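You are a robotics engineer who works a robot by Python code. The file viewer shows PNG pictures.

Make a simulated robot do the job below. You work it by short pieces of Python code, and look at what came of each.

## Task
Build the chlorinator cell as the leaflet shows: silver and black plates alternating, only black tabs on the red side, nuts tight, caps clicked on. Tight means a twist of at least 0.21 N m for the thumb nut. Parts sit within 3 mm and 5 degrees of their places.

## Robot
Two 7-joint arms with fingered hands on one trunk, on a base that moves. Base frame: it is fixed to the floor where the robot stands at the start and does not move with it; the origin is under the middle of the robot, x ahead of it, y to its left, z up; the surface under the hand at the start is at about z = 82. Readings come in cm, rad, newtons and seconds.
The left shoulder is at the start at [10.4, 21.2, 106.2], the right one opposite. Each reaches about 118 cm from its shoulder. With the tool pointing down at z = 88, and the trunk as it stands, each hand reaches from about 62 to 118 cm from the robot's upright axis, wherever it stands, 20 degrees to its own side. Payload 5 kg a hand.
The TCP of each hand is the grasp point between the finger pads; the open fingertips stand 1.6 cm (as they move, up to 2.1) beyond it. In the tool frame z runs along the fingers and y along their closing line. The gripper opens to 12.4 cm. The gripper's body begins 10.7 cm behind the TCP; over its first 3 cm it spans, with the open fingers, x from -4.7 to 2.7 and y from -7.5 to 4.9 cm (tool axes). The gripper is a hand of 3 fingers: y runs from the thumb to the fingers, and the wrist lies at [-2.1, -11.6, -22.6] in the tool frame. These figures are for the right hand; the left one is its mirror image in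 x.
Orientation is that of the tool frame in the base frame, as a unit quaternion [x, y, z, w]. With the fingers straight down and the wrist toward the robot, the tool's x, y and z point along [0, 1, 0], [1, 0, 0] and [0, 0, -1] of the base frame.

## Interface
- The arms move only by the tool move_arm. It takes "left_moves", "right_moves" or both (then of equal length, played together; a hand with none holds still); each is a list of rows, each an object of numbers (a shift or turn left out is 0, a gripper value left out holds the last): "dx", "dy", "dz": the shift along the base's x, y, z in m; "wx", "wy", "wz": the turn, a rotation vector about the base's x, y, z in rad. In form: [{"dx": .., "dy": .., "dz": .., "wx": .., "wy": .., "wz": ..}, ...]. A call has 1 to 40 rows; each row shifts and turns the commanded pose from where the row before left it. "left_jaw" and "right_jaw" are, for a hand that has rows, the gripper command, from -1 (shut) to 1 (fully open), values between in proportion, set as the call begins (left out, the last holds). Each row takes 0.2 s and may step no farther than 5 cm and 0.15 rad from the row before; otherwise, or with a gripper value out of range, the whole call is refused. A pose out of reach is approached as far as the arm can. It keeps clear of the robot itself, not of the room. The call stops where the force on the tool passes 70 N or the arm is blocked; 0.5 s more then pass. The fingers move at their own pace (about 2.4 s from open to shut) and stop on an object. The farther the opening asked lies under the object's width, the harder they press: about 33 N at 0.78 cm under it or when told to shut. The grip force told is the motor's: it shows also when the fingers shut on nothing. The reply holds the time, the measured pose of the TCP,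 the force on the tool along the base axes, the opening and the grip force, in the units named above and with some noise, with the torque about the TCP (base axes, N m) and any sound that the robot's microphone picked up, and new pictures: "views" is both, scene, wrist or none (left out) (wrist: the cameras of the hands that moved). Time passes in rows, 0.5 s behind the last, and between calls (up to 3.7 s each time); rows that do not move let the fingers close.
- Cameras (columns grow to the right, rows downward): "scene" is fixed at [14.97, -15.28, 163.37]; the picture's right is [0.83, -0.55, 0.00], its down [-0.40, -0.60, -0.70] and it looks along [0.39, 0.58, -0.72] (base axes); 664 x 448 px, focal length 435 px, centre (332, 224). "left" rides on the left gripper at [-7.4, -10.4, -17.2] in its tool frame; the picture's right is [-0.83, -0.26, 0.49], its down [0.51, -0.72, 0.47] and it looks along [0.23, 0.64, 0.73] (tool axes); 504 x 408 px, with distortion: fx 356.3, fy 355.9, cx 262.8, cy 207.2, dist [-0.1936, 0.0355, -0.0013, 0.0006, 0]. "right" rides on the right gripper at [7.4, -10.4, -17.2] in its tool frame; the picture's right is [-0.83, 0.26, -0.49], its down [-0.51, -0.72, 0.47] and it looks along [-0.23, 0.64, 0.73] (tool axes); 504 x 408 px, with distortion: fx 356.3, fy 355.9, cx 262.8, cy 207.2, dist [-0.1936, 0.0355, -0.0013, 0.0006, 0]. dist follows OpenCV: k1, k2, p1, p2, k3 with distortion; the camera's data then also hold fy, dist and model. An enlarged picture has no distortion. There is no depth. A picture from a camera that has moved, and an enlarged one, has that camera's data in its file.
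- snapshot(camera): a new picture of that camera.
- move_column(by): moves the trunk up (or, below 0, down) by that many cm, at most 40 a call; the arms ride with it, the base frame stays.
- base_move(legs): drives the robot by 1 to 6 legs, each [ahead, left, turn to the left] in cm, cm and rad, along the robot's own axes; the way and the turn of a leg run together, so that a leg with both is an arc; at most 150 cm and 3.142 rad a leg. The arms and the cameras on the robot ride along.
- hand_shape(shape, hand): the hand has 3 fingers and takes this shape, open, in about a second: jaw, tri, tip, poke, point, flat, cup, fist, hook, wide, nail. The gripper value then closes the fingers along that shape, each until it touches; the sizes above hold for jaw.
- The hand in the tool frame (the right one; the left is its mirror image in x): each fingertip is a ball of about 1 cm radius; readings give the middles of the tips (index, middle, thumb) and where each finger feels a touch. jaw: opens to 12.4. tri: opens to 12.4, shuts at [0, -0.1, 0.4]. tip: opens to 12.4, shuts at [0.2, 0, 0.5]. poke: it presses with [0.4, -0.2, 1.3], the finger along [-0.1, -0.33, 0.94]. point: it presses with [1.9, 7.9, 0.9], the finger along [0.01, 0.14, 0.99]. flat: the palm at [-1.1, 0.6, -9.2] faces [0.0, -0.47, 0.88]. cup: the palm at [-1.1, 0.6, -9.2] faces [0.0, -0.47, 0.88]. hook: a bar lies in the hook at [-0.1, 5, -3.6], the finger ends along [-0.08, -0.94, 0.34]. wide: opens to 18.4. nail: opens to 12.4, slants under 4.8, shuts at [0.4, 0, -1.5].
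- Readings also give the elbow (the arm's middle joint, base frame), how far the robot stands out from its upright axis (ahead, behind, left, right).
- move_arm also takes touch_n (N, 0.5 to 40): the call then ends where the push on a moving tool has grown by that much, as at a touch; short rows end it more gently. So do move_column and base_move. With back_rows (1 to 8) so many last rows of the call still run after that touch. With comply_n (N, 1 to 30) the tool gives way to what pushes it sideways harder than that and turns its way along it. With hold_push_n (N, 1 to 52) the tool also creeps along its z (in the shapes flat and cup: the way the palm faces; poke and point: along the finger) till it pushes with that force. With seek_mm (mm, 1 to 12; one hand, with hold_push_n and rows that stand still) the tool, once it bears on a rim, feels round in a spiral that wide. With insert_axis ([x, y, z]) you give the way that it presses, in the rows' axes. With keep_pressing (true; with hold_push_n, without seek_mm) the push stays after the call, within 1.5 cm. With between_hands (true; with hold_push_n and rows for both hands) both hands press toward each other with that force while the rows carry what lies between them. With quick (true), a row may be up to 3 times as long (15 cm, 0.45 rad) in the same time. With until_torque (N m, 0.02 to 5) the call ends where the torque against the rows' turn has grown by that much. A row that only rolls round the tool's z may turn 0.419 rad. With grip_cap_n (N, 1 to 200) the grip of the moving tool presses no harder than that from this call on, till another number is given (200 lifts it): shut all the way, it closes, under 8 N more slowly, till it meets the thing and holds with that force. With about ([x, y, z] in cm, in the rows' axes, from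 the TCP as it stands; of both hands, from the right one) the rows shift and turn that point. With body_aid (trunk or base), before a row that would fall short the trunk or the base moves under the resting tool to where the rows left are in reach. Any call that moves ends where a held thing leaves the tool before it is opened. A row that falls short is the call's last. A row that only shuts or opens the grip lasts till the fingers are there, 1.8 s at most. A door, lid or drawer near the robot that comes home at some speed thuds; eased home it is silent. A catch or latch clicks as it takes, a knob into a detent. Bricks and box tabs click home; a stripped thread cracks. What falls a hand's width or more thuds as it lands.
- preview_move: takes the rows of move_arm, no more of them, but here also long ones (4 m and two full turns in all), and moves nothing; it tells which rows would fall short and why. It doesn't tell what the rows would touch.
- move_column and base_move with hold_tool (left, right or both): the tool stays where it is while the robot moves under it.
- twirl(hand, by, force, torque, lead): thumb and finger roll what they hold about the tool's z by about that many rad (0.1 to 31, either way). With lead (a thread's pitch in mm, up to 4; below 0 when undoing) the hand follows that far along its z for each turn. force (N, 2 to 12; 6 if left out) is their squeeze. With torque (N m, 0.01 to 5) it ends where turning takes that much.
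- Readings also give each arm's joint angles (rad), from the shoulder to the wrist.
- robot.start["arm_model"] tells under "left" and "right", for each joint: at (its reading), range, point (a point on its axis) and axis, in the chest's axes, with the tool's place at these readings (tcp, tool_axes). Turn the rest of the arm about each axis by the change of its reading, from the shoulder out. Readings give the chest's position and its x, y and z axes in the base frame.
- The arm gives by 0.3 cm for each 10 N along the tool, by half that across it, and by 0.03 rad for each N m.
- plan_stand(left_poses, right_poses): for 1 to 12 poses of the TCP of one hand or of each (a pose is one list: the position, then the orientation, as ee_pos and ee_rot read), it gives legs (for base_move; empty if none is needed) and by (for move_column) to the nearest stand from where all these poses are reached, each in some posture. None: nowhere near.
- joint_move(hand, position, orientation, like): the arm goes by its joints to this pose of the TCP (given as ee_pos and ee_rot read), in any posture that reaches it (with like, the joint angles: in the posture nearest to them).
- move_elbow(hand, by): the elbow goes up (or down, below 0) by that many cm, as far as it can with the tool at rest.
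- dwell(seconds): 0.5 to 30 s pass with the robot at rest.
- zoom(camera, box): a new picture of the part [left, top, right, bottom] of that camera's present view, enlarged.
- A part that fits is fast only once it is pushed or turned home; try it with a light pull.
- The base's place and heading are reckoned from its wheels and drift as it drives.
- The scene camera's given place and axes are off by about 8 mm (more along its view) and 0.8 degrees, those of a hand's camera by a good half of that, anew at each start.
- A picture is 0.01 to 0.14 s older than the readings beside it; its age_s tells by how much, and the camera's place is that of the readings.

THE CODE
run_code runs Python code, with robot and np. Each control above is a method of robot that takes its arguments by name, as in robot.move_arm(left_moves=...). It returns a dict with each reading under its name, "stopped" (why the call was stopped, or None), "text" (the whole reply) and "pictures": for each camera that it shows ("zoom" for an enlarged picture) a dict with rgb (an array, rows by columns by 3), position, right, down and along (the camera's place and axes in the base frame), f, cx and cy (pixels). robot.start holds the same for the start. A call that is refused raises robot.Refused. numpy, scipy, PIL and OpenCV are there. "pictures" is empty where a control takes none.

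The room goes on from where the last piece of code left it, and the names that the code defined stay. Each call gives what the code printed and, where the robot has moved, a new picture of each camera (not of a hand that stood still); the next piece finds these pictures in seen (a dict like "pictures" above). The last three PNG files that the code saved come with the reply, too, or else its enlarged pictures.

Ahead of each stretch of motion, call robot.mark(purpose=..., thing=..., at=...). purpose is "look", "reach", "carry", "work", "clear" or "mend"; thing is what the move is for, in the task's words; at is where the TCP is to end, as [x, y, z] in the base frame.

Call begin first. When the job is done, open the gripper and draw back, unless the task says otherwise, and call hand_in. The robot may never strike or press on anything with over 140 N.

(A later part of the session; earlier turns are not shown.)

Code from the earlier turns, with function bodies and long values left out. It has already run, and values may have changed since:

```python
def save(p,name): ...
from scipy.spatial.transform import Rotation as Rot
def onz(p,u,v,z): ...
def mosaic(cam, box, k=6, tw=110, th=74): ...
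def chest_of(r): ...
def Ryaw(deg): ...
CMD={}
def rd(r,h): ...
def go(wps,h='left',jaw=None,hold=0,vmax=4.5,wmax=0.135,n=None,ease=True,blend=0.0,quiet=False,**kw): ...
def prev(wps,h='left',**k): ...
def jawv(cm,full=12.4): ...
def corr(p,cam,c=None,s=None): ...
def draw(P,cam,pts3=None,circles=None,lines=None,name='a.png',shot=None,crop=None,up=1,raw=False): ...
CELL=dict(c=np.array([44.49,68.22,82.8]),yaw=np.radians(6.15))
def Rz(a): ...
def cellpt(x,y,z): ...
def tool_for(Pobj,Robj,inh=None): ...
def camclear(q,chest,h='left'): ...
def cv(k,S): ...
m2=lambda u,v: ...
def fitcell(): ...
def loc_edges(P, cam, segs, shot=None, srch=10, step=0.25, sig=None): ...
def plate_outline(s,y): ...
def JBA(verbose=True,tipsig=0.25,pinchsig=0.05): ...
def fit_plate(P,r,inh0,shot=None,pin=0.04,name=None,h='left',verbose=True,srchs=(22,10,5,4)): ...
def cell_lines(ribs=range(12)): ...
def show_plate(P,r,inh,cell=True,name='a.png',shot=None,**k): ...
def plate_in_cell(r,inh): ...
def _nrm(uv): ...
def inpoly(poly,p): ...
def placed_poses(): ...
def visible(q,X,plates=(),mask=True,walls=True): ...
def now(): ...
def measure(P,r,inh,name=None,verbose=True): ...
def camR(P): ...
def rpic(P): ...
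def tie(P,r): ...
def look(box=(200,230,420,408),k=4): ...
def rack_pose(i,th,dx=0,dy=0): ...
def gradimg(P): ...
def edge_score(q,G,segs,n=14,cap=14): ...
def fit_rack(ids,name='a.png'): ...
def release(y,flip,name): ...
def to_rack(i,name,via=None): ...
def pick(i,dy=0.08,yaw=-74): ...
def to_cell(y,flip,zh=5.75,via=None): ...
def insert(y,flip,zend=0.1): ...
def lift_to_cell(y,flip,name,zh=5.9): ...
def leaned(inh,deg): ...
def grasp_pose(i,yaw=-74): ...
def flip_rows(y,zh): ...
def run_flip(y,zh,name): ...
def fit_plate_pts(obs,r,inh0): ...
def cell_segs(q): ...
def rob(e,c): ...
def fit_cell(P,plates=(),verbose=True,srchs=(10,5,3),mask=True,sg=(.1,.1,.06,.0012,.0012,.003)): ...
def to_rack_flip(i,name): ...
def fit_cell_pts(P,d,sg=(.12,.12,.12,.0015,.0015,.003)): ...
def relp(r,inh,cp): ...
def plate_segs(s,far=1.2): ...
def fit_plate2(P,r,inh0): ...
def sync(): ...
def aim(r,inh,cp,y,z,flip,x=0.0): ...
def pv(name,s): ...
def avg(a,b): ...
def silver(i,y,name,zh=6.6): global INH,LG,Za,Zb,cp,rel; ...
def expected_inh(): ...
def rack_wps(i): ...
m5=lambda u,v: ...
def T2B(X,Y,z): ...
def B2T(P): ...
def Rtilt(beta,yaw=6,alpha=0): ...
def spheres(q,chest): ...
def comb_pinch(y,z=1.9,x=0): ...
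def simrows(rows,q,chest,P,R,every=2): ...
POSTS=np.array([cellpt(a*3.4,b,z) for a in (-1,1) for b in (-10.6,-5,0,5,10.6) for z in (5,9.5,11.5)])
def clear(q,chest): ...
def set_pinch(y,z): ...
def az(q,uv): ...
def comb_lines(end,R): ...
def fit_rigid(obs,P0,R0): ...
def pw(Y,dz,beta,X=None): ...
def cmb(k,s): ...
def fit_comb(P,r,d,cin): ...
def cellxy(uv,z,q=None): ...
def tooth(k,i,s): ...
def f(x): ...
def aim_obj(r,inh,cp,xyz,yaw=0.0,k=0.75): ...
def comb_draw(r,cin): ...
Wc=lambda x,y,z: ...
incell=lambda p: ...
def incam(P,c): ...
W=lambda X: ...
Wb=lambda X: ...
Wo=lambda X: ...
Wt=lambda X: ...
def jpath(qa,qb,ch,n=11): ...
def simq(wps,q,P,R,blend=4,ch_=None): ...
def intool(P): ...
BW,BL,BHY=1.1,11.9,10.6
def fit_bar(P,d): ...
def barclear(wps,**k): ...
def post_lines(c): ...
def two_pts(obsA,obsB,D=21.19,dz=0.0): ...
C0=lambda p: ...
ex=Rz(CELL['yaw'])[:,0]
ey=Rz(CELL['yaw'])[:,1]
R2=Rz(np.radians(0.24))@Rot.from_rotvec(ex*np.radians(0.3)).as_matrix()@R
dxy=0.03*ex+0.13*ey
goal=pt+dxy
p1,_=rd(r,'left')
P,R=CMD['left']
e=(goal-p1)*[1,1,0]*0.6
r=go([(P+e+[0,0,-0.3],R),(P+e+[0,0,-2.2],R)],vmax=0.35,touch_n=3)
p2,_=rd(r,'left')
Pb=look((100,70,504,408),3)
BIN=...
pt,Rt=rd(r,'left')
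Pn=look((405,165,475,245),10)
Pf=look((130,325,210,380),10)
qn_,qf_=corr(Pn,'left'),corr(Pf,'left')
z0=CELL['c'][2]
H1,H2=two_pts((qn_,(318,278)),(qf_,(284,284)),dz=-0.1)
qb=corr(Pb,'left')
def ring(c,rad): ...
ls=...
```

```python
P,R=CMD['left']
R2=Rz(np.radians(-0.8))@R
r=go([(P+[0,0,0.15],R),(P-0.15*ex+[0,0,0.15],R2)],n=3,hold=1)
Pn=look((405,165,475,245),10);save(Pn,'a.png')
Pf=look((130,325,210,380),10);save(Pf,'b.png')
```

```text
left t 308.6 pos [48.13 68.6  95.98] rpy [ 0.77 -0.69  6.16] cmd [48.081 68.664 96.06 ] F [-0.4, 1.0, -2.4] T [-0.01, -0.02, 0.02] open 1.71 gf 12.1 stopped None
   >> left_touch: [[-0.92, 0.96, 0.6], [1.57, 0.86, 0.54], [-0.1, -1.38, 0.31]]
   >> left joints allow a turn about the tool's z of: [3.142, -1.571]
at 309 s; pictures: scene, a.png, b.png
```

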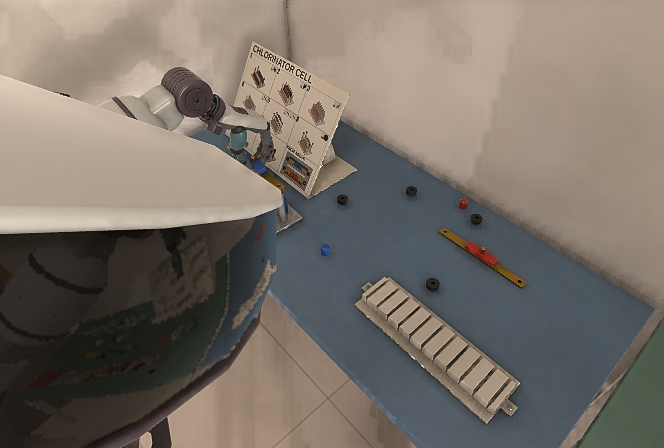

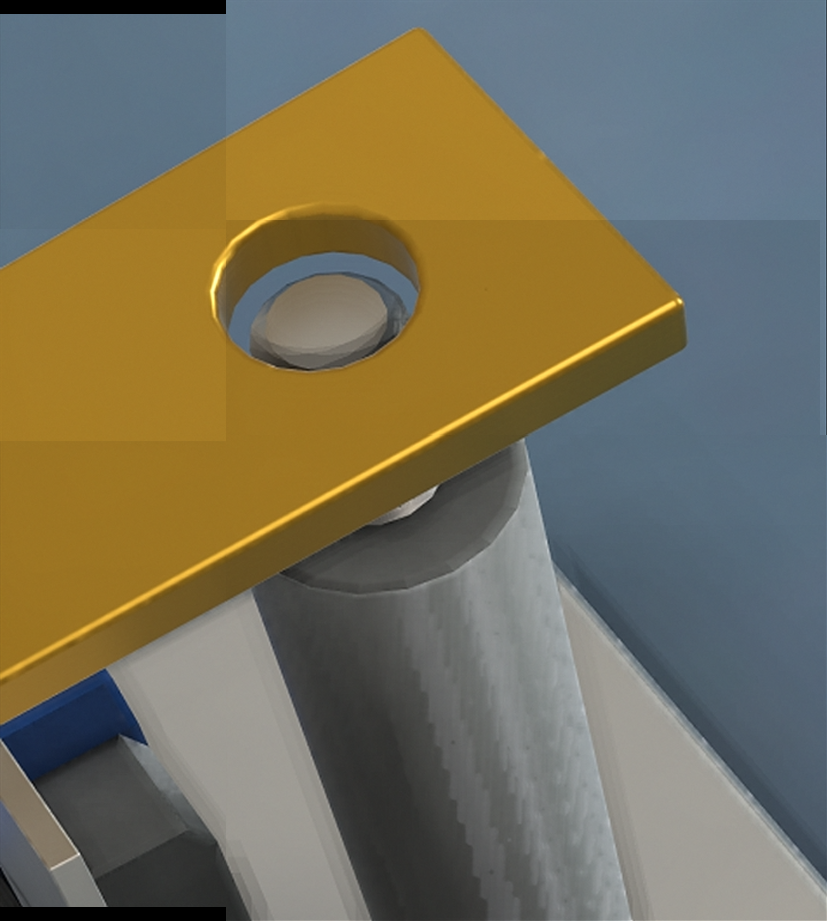

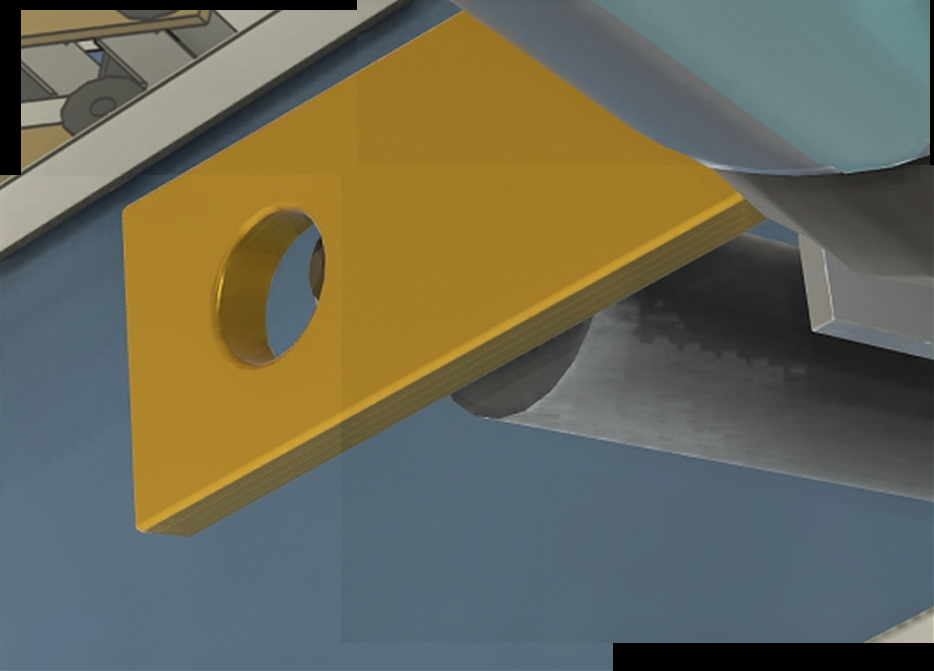

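```python
qn_,qf_=corr(Pn,'left'),corr(Pf,'left')
print('near top',[C0(onz(qn_,327,318,z0+z)) for z in(11.1,11.25)],'far top',[C0(onz(qf_,346,268,z0+z)) for z in(11.1,11.25)])
for dz in(0,0.1,0.2):
    H1,H2=two_pts((qn_,(316,288)),(qf_,(270,287)),dz=dz);print('holes',C0(H1),C0(H2))
P,R=CMD['left']
R2=Rz(np.radians(-0.35))@R
r=go([(P+0.07*ex+[0,0,-0.05],R2),(P+0.07*ex+[0,0,-1.95],R2)],vmax=0.3,touch_n=3)
Pn=look((405,165,475,245),10);save(Pn,'a.png')
Pf=look((130,325,210,380),10);save(Pf,'b.png')
```

```text
near top [array([  3.56, -10.55,  11.1 ]), array([  3.47, -10.52,  11.25])] far top [array([ 3.46, 10.7 , 11.1 ]), array([ 3.38, 10.56, 11.25])]
holes [  3.35 -10.47  11.79] [ 3.23 10.72 11.79]
holes [  3.4  -10.48  11.71] [ 3.22 10.71 11.81]
holes [  3.45 -10.5   11.62] [ 3.21 10.69 11.82]
left t 310.7 pos [48.09 68.67 94.12] rpy [ 0.78 -0.69  5.59] cmd [48.15  68.672 94.11 ] F [-0.5, 0.8, -1.0] T [-0.01, 0.01, -0.03] open 1.71 gf 12.2 stopped None
   >> left_touch: [[-0.92, 0.88, 0.49], [1.64, 0.89, 0.46], [-0.07, -1.34, 0.26]]
   >> left joints allow a turn about the tool's z of: [3.142, -1.571]
at 311 s; pictures: scene, left, a.png, b.png
```

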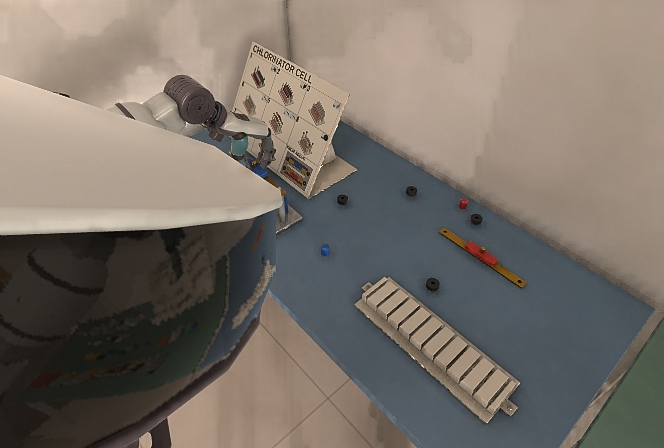

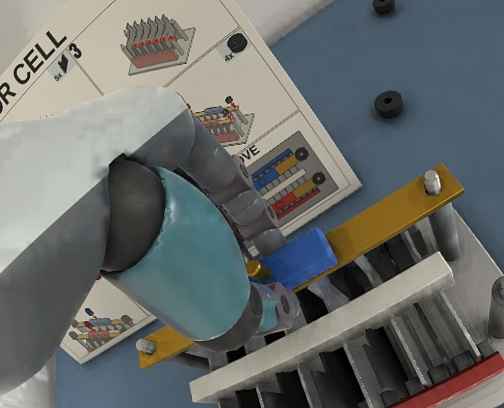

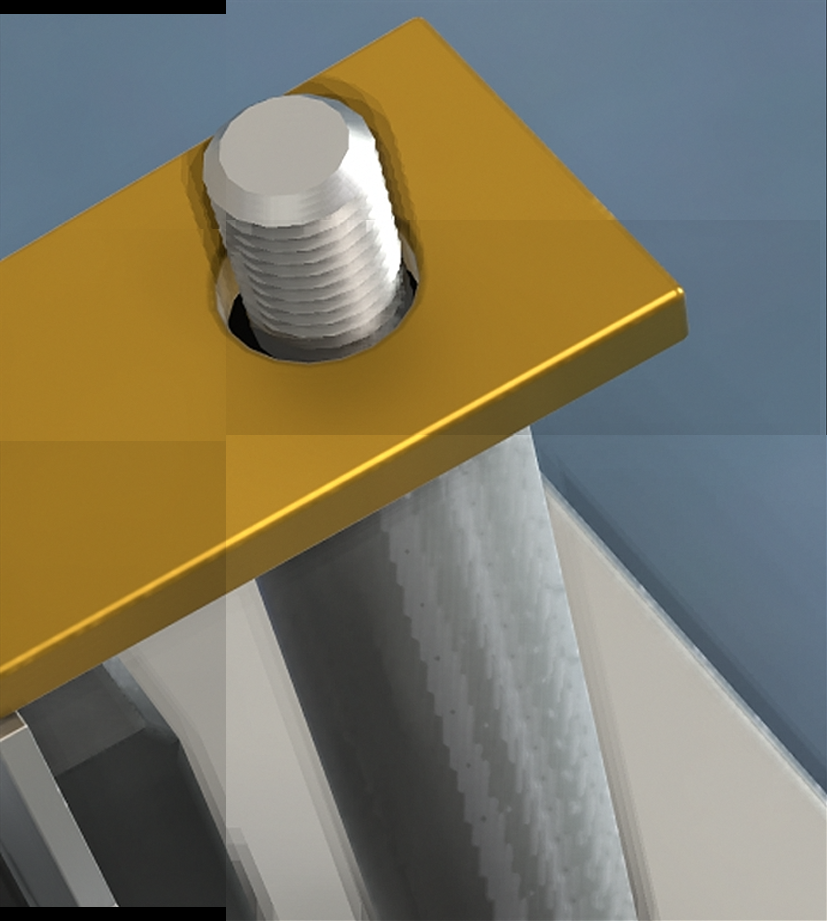

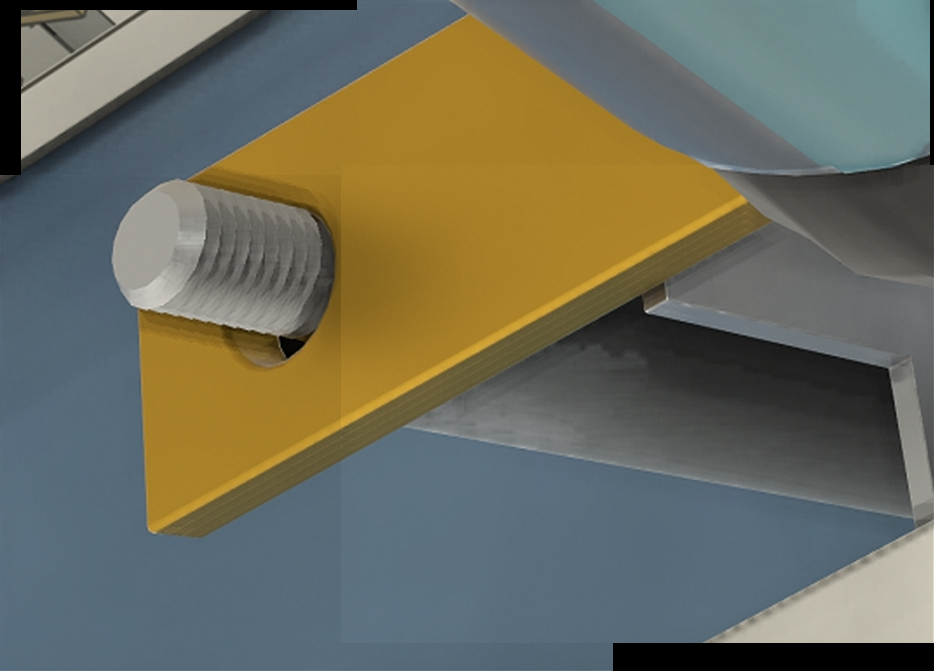

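```python
Ps=mosaic('scene',[400,175,540,305],6);save(Ps,'a.png')
RB=np.array([83.25,21.1]);ryaw=8.3
Rr=Rot.from_rotvec(Ryaw(ryaw)[:,0]*np.radians(1.0)).as_matrix()@Ryaw(ryaw)
G=np.array([*RB,83.66])+0.12*Ryaw(ryaw)[:,1]-0.15*Rr[:,0]
P,R=CMD['left'];q0=np.array(r['left_joint angles']);ch=chest_of(r)
for mid in [[(np.array([54,53,97.5]),Ryaw(-10)),(np.array([72,30,92]),Ryaw(0))],
            [(np.array([54,53,97.5]),Ryaw(6)),(np.array([72,30,92]),Ryaw(8))],
            [(np.array([54,53,99.5]),Ryaw(-20)),(np.array([72,30,94]),Ryaw(-5))]]:
    wps=[(P+[0,0,4.5],R)]+mid+[(G+[0,0,5.5],Rr),(G,Rr)]
    qe=simq(wps,q0,P,R,blend=3)
    print(clear(qe,ch))
print(POSTS[:,2].max())
```

```text
end q [ 0.99  0.48 -0.62  1.53  0.35 -1.32  0.68] elbow [33. 42. 98.] min clear leaf/wall/table/cell [11.8 11.1  3.9  4.7] margin 0.44 max step 0.24 rows 18
leaf 26.0 fore42 | wall 11.1 pip | table 3.9 pip | cell 9.0 fore42
  end q [ 1.    0.49 -0.63  1.53  0.35 -1.32  0.69] elbow [34. 42. 99.] min clear leaf/wall/table/cell [11.7 11.1  3.9  4.7] margin 0.38 max step 0.22 rows 18
leaf 25.9 fore42 | wall 11.1 pip | table 3.9 pip | cell 8.7 fore42
  end q [ 1.01  0.5  -0.65  1.53  0.36 -1.32  0.7 ] elbow [34. 42. 99.] min clear leaf/wall/table/cell [12.4 11.1  3.9  4.7] margin 0.47 max step 0.3 rows 18
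leaf 25.7 fore42 | wall 11.1 pip | table 3.9 pip | cell 8.4 fore42
94.36897227601618
at 311 s; pictures: a.png
```

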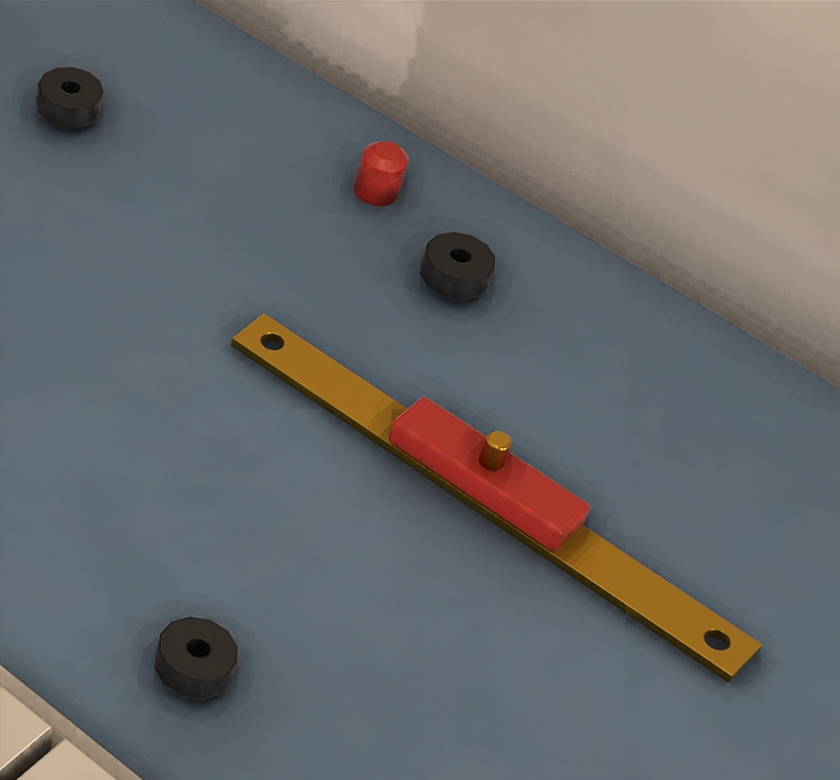

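```python
P,R=CMD['left']
robot.mark(purpose="clear",thing="blue bus bar",at=list(P+[0,0,4.5]))
r=go([(P,R)],jaw=jawv(4.2),n=1,hold=1,quiet=True)
robot.mark(purpose="reach",thing="red bus bar",at=list(G))
wps=[(P+[0,0,5],R),(np.array([55,53,99.]),Ryaw(-12)),(np.array([73,29,94.5]),Ryaw(0)),(G+[0,0,6],Rr),(G+[0,0,2.2],Rr)]
prev(wps,blend=3)
r=go(wps,blend=3)
print(r['left_joint angles'],r['left_elbow'])
Pb=look((100,70,504,408),3);save(Pb,'a.png')
```

```text
every row is in reach
left fingertips at the last pose, as now bent (base frame): [[86.6, 20.4, 85.3], [86.1, 22.9, 85.3], [80.2, 20.4, 85.5]]
left t 316.6 pos [83.39 20.64 85.81] rpy [0.08 1.13 8.28] cmd [83.39  20.969 85.86 ] F [-0.8, -0.4, -0.1] T [-0.02, -0.03, 0.0] open 4.14 gf 0.0 stopped None
   >> left joints allow a turn about the tool's z of: [2.618, -2.618]
[1.002, 0.48, -0.609, 1.548, 0.353, -1.36, 0.672] [33.8, 41.35, 99.06]
at 317 s; pictures: scene, left, a.png
```

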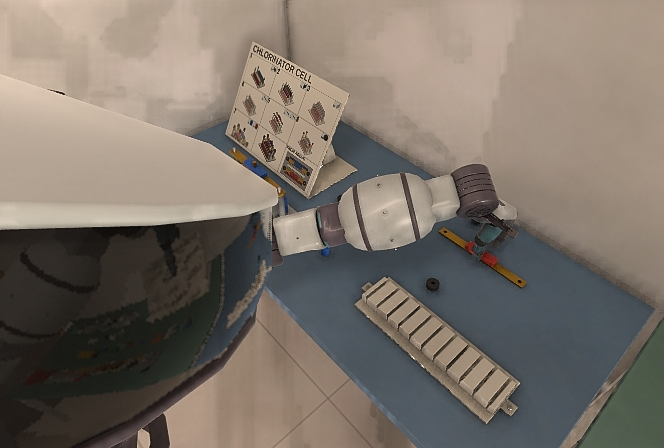

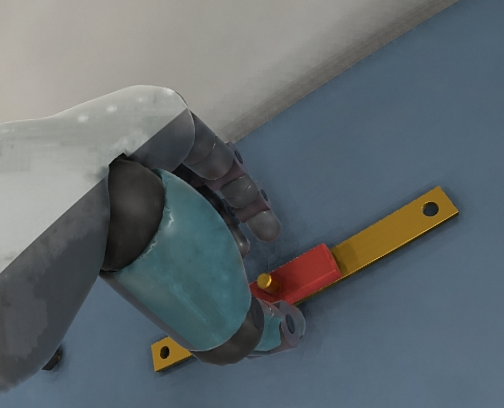

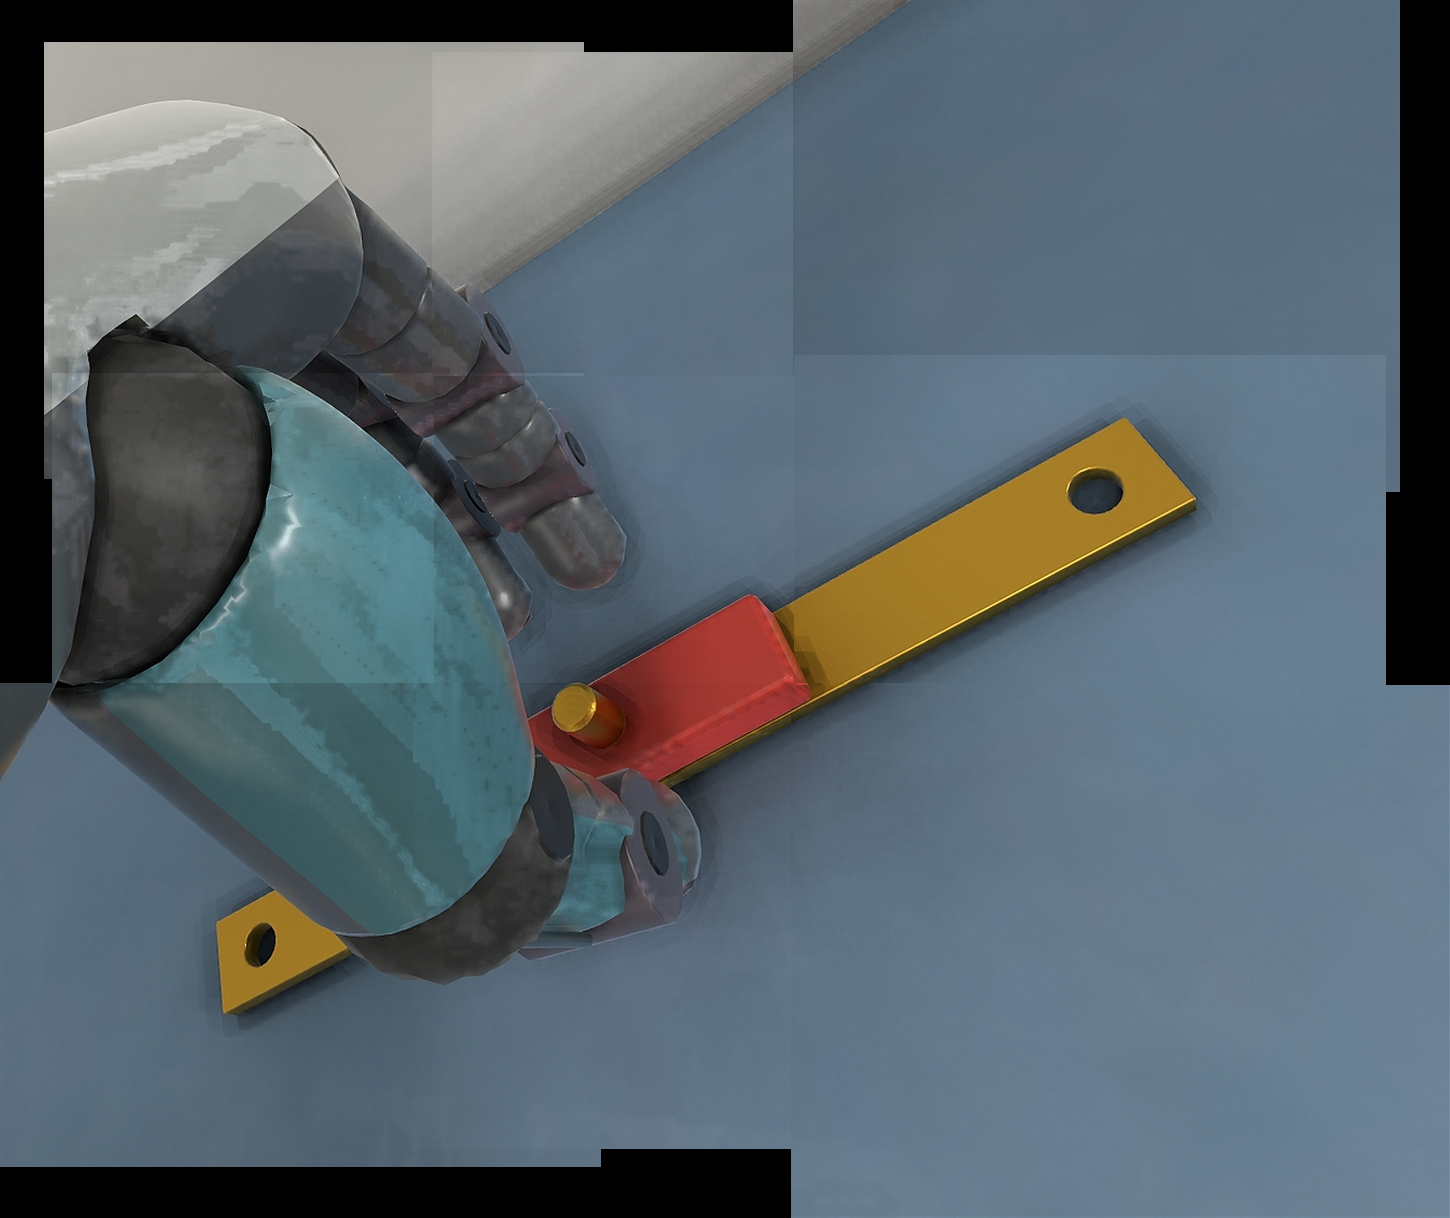

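```python
q=corr(Pb,'left');pt,Rt=rd(r,'left')
H1,H2=two_pts((q,(1095,490)),(q,(260,944)),D=21.2);C=(H1+H2)/2;yw=np.degrees(np.arctan2(*(H2-H1)[1::-1]))-90
print(H1,H2,yw,'in tool',Rt.T@(C-pt))
Rr=Rot.from_rotvec(Ryaw(yw)[:,0]*np.radians(1.0)).as_matrix()@Ryaw(yw)
G=C+[0,0,1.30]+0.15*Ryaw(yw)[:,1]-0.15*Rr[:,0]
P,R=CMD['left'];print(G-pt)
r=go([(P+(G-pt),Rr@Rt.T@R)],vmax=0.7,touch_n=4)
P,R=CMD['left']
r=go([(P+[0,0,0.06 if r['stopped'] else 0],R)],jaw=-1,n=1,hold=4,grip_cap_n=12)
print(r['left_fingertips'])
if 1.6<r['left_opening']<2.5:
    robot.mark(purpose="carry",thing="red bus bar",at=list(cellpt(-3.4,0,11.2)))
    r=go([(P+[0,0,3.5],R)],vmax=1.5,hold=1)
    Pb=look((100,70,504,408),3);save(Pb,'a.png')
```

```text
[84.761 10.626 82.382] [81.736 31.609 82.382] 8.201745843583453 in tool [ 0.488 -0.004  3.429]
[ 0.028  0.35  -2.128]
left t 318.1 pos [83.28 21.2  83.67] rpy [-0.36  0.59  8.19] cmd [83.419 21.319 83.732] F [-0.3, -0.5, -0.3] T [-0.01, -0.05, -0.04] open 4.14 gf 0.0 stopped None
   >> left joints allow a turn about the tool's z of: [2.443, -2.618]
left t 320.6 pos [83.38 21.2  83.8 ] rpy [-0.36  0.59  8.19] cmd [83.419 21.319 83.732] F [0.0, -0.9, -0.7] T [0.03, 0.0, 0.01] open 1.85 gf 12.2 stopped None
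   >> left_touch: [[-0.79, 1.03, 0.44], [1.59, 0.95, 0.54], [-0.09, -1.25, 0.37]]
   >> left joints allow a turn about the tool's z of: [2.443, -2.618]
[[-0.81, 1.77, 0.5], [1.55, 1.72, 0.49], [0.03, -2.12, 0.26]]
left t 322.2 pos [83.37 21.12 87.17] rpy [-0.36  0.59  8.19] cmd [83.419 21.319 87.232] F [-0.7, 0.2, -2.0] T [0.02, -0.02, 0.0] open 1.85 gf 12.1 stopped None
   >> left_touch: [[-0.85, 0.98, 0.52], [1.59, 1.04, 0.57], [0.0, -1.23, 0.33]]
   >> left joints allow a turn about the tool's z of: [2.618, -1.222]
at 322 s; pictures: scene, left, a.png
```

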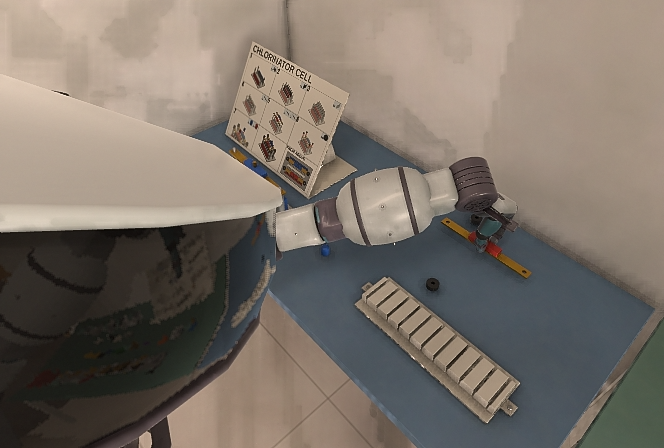

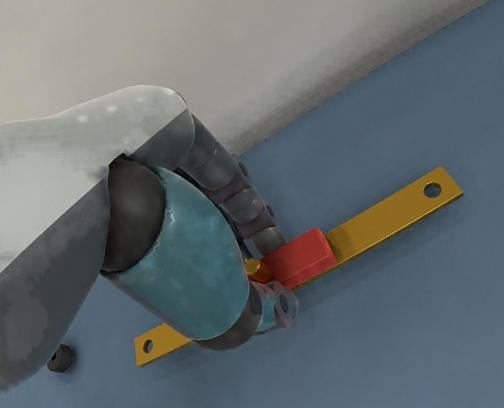

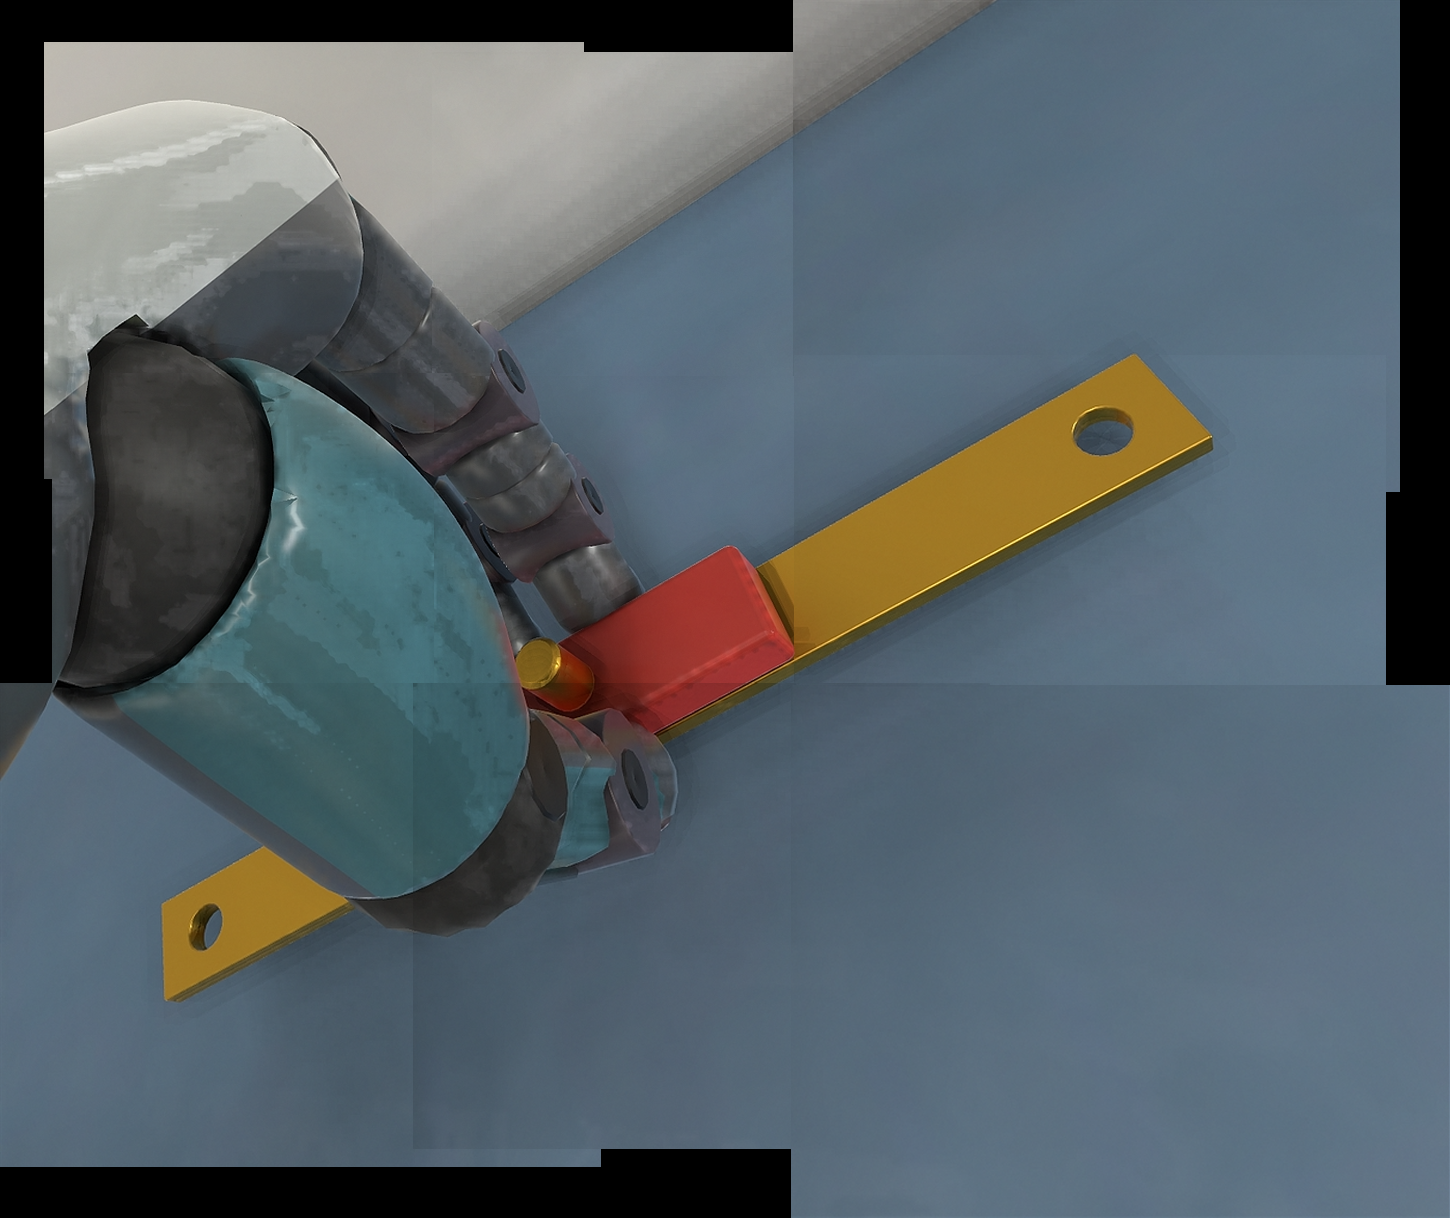

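```python
BIN=fit_bar(Pb,{'hn':(1103,430),'hf':(205,927),'n+':(1136,353),'n-':(1212,435),'f+':(162,905),'f-':(165,998),'stud':(537,664),'n-b':(1213,447)})
Pt_,Rt_=tool_for(cellpt(-3.4,0,12.05),Rz(CELL['yaw']),BIN);print(Pt_)
POSTS0=POSTS.copy();POSTS=np.vstack([POSTS0,[cellpt(3.4,0,12.4)]])
wps=[(np.array([76,26,93.]),Ryaw(2)),(np.array([54,46,99.5]),Ryaw(-8)),(Pt_+[1.5,-5,3.0],Ryaw(4)),(Pt_+[0,0,1.8],Rt_),(Pt_,Rt_)]
kw=dict(blend=2.5,vmax=4.0,wmax=0.11)
simq(wps,np.array(r['left_joint angles']),*CMD['left'],blend=3.5);barclear(wps,**kw)
r=go(wps,hold=1,**kw)
print(r['left_joint angles'],r['left_elbow'])
Pn=look((405,165,475,245),10);save(Pn,'a.png')
Pf=look((130,325,210,380),10);save(Pf,'b.png')
```

```text
res [-1.5  1.1  0.9 -0.4 -1.9 -1.   0.9  0.4  0.5 -1.8 -1.5  2.3  0.4 -0.1  1.4 -0.2]
bar in tool [ 0.143 -0.091  1.358] [-0.007  1.055 -0.211]
[41.358 67.712 96.278]
  end q [-0.37  0.85  0.93  2.03  1.15 -1.19 -0.04] elbow [-13.  59. 108.] min clear leaf/wall/table/cell [16.8 12.2  8.1  4.1] margin 0.31 max step 0.34 rows 17
bar clear leaf/posts [11.134  0.15 ]
left t 326.7 pos [41.27 67.49 96.33] rpy [-0.06 -1.13  6.16] cmd [41.358 67.712 96.278] F [-0.2, 0.1, -2.1] T [0.01, 0.0, -0.03] open 1.85 gf 12.5 stopped None
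   >> left_touch: [[-0.79, 1.04, 0.48], [1.44, 0.97, 0.4], [-0.04, -1.13, 0.3]]
   >> left joints allow a turn about the tool's z of: [3.142, -2.618]
[-0.251, 0.789, 0.923, 2.035, 1.108, -1.295, -0.089] [-11.11, 56.91, 103.6]
at 327 s; pictures: scene, left, a.png, b.png
```

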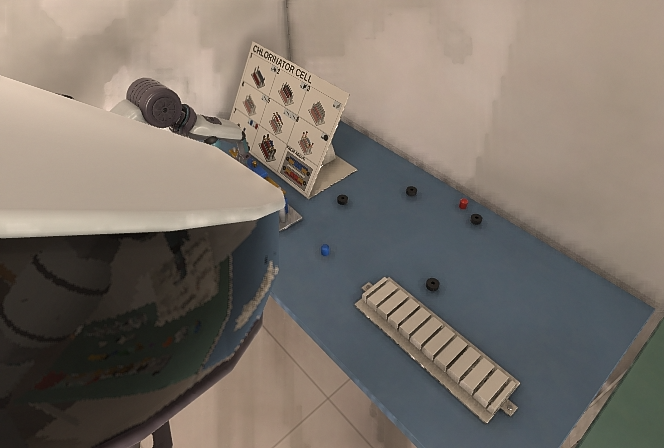

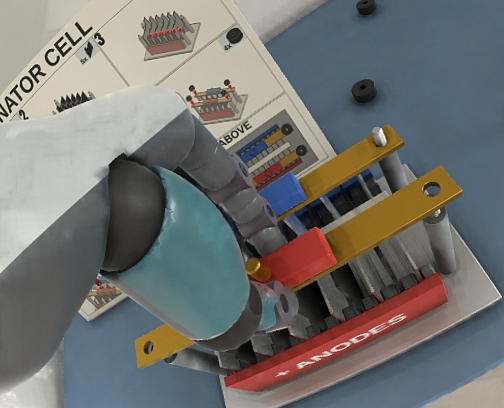

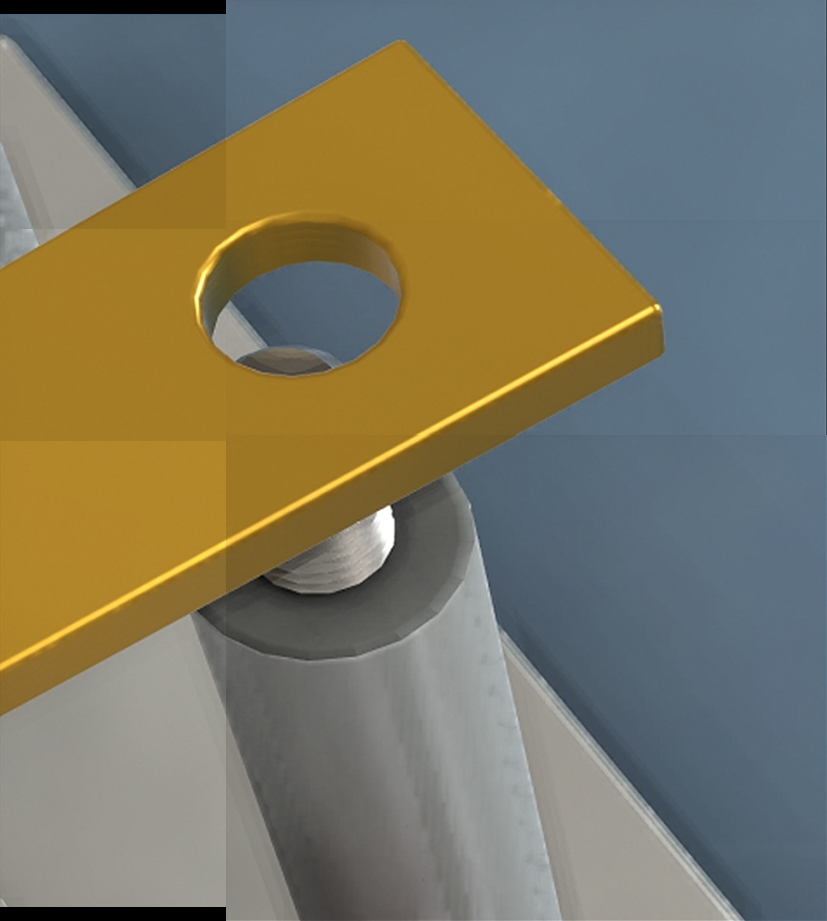

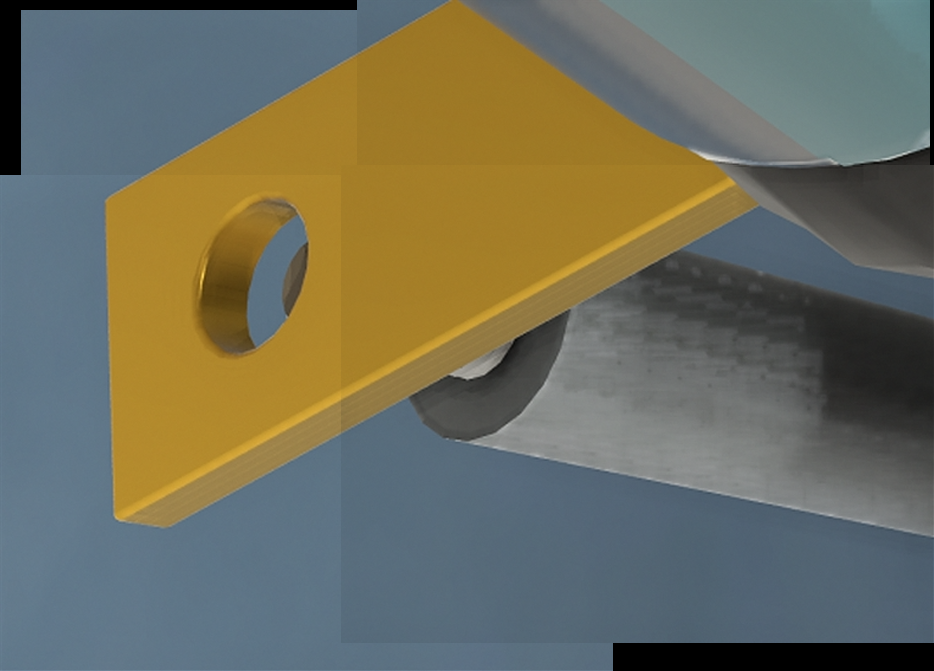

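```python
qn_,qf_=corr(Pn,'left'),corr(Pf,'left')
print('tops',[C0(p) for p in two_pts((qn_,(283,392)),(qf_,(320,295)),D=21.2)])
print('feet',[C0(p) for p in two_pts((qn_,(320,533)),(qf_,(483,322)),D=21.2)])
for dz in(-0.1,0,0.1):
    H1,H2=two_pts((qn_,(298,294)),(qf_,(251,275)),dz=dz,D=21.2);print('holes',C0(H1),C0(H2))
def fit_bar2(Pn,dn,Pf,df):
    M={'hn':(0,-BHY,0),'hf':(0,BHY,0),'n+':(BW,-BL,0),'n-':(-BW,-BL,0),'f+':(BW,BL,0),'f-':(-BW,BL,0),'n-b':(-BW,-BL,-0.38)}
    Po,Ro=fit_rigid([(corr(Pn,'left'),[(M[k],v) for k,v in dn.items()]),(corr(Pf,'left'),[(M[k],v) for k,v in df.items()])],cellpt(-3.4,0,12),Rz(CELL['yaw']))
    print([C0(Po+Ro@[0,s*10.6,0]) for s in(-1,1)])
fit_bar2(Pn,{'hn':(298,294),'n+':(404,36),'n-':(663,306),'n-b':(665,352)},Pf,{'hf':(251,275),'f+':(104,201),'f-':(114,520)})
```

```text
tops [array([ -3.43, -10.62,  11.24]), array([-3.51, 10.58, 11.24])]
feet [array([ -3.42, -10.6 ,   9.6 ]), array([-3.42, 10.6 ,  9.6 ])]
holes [ -3.49 -10.81  12.17] [-3.6  10.39 12.07]
holes [ -3.44 -10.83  12.09] [-3.61 10.37 12.09]
holes [ -3.39 -10.84  12.01] [-3.63 10.35 12.11]
res [-0.5  1.5 -4.5 -0.   0.6  1.3  2.2 -7.1  2.7 -0.7 -0.4 -2.4 -1.1  3.6]
[array([ -3.31, -10.87,  11.87]), array([-3.63, 10.33, 12.11])]
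at 327 s; pictures: none, as the robot has not moved
```

```python
P,R=CMD['left']
R2=Rz(np.radians(-0.45))@R
r=go([(P+0.06*ex+0.23*ey+[0,0,-0.25],R2)],n=3,hold=1)
Pn=look((405,165,475,245),10);save(Pn,'a.png')
Pf=look((130,325,210,380),10);save(Pf,'b.png')
```

```text
left t 327.6 pos [41.44 67.78 95.98] rpy [-0.29 -1.04  5.59] cmd [41.394 67.947 96.028] F [0.6, 0.0, -2.6] T [-0.02, -0.02, -0.01] open 1.85 gf 12.0 stopped None
   >> left_touch: [[-0.79, 0.97, 0.43], [1.48, 1.01, 0.33], [0.02, -1.22, 0.27]]
   >> left joints allow a turn about the tool's z of: [3.142, -1.571]
at 328 s; pictures: scene, left, a.png, b.png
```

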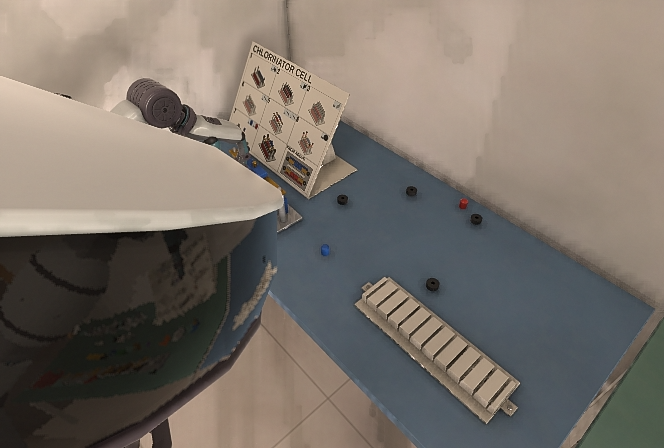

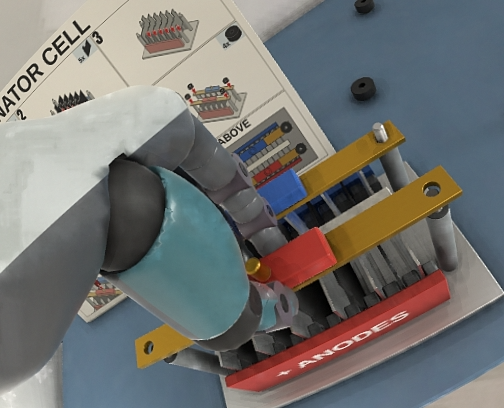

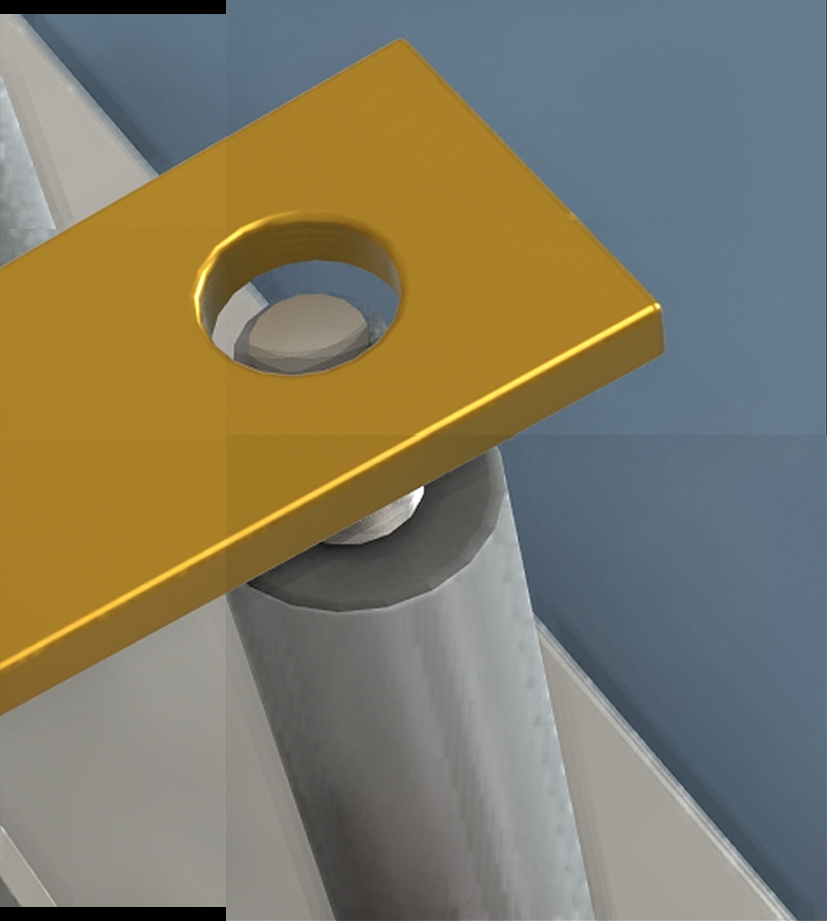

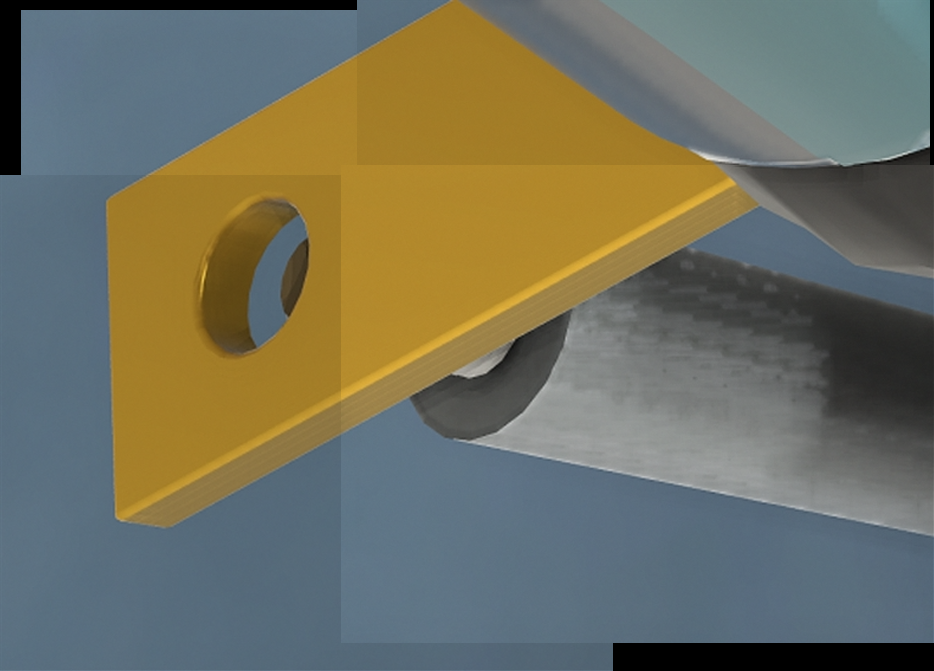

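```python
qn_,qf_=corr(Pn,'left'),corr(Pf,'left')
print('tops',[C0(p) for p in two_pts((qn_,(309,340)),(qf_,(319,293)),D=21.2)])
print('feet',[C0(p) for p in two_pts((qn_,(349,484)),(qf_,(484,321)),D=21.2)])
for dz in(0,0.1):
    H1,H2=two_pts((qn_,(298,293)),(qf_,(252,275)),dz=dz,D=21.2);print('holes',C0(H1),C0(H2))
P,R=CMD['left']
r=go([(P+[0,0,-1.95],R)],vmax=0.3,touch_n=3)
Pn=look((405,165,475,245),10);save(Pn,'a.png')
Pf=look((130,325,210,380),10);save(Pf,'b.png')
```

```text
tops [array([ -3.24, -10.6 ,  11.11]), array([-3.35, 10.6 , 11.11])]
feet [array([ -3.26, -10.6 ,   9.49]), array([-3.26, 10.6 ,  9.49])]
holes [ -3.3  -10.58  11.71] [-3.32 10.62 11.71]
holes [ -3.25 -10.6   11.63] [-3.33 10.6  11.73]
left t 330.1 pos [41.47 67.82 94.28] rpy [-0.21 -0.96  5.59] cmd [41.47 67.82 94.28] F [0.0, -0.3, -1.1] T [-0.02, 0.01, 0.01] open 1.85 gf 12.1 stopped stopped in row 9 (left hand): the force on the tool changed by as much as was asked; the commanded pose now lies on the row's line, as far along as the tool got
   >> left_touch: [[-0.75, 0.99, 0.44], [1.48, 0.98, 0.44], [-0.07, -1.26, 0.33]]
   >> left joints allow a turn about the tool's z of: [3.142, -1.571]
   >> stopped in row 9 (left hand): the force on the tool changed by as much as was asked; the commanded pose now lies on the row's line, as far along as the tool got
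at 330 s; pictures: scene, left, a.png, b.png
```

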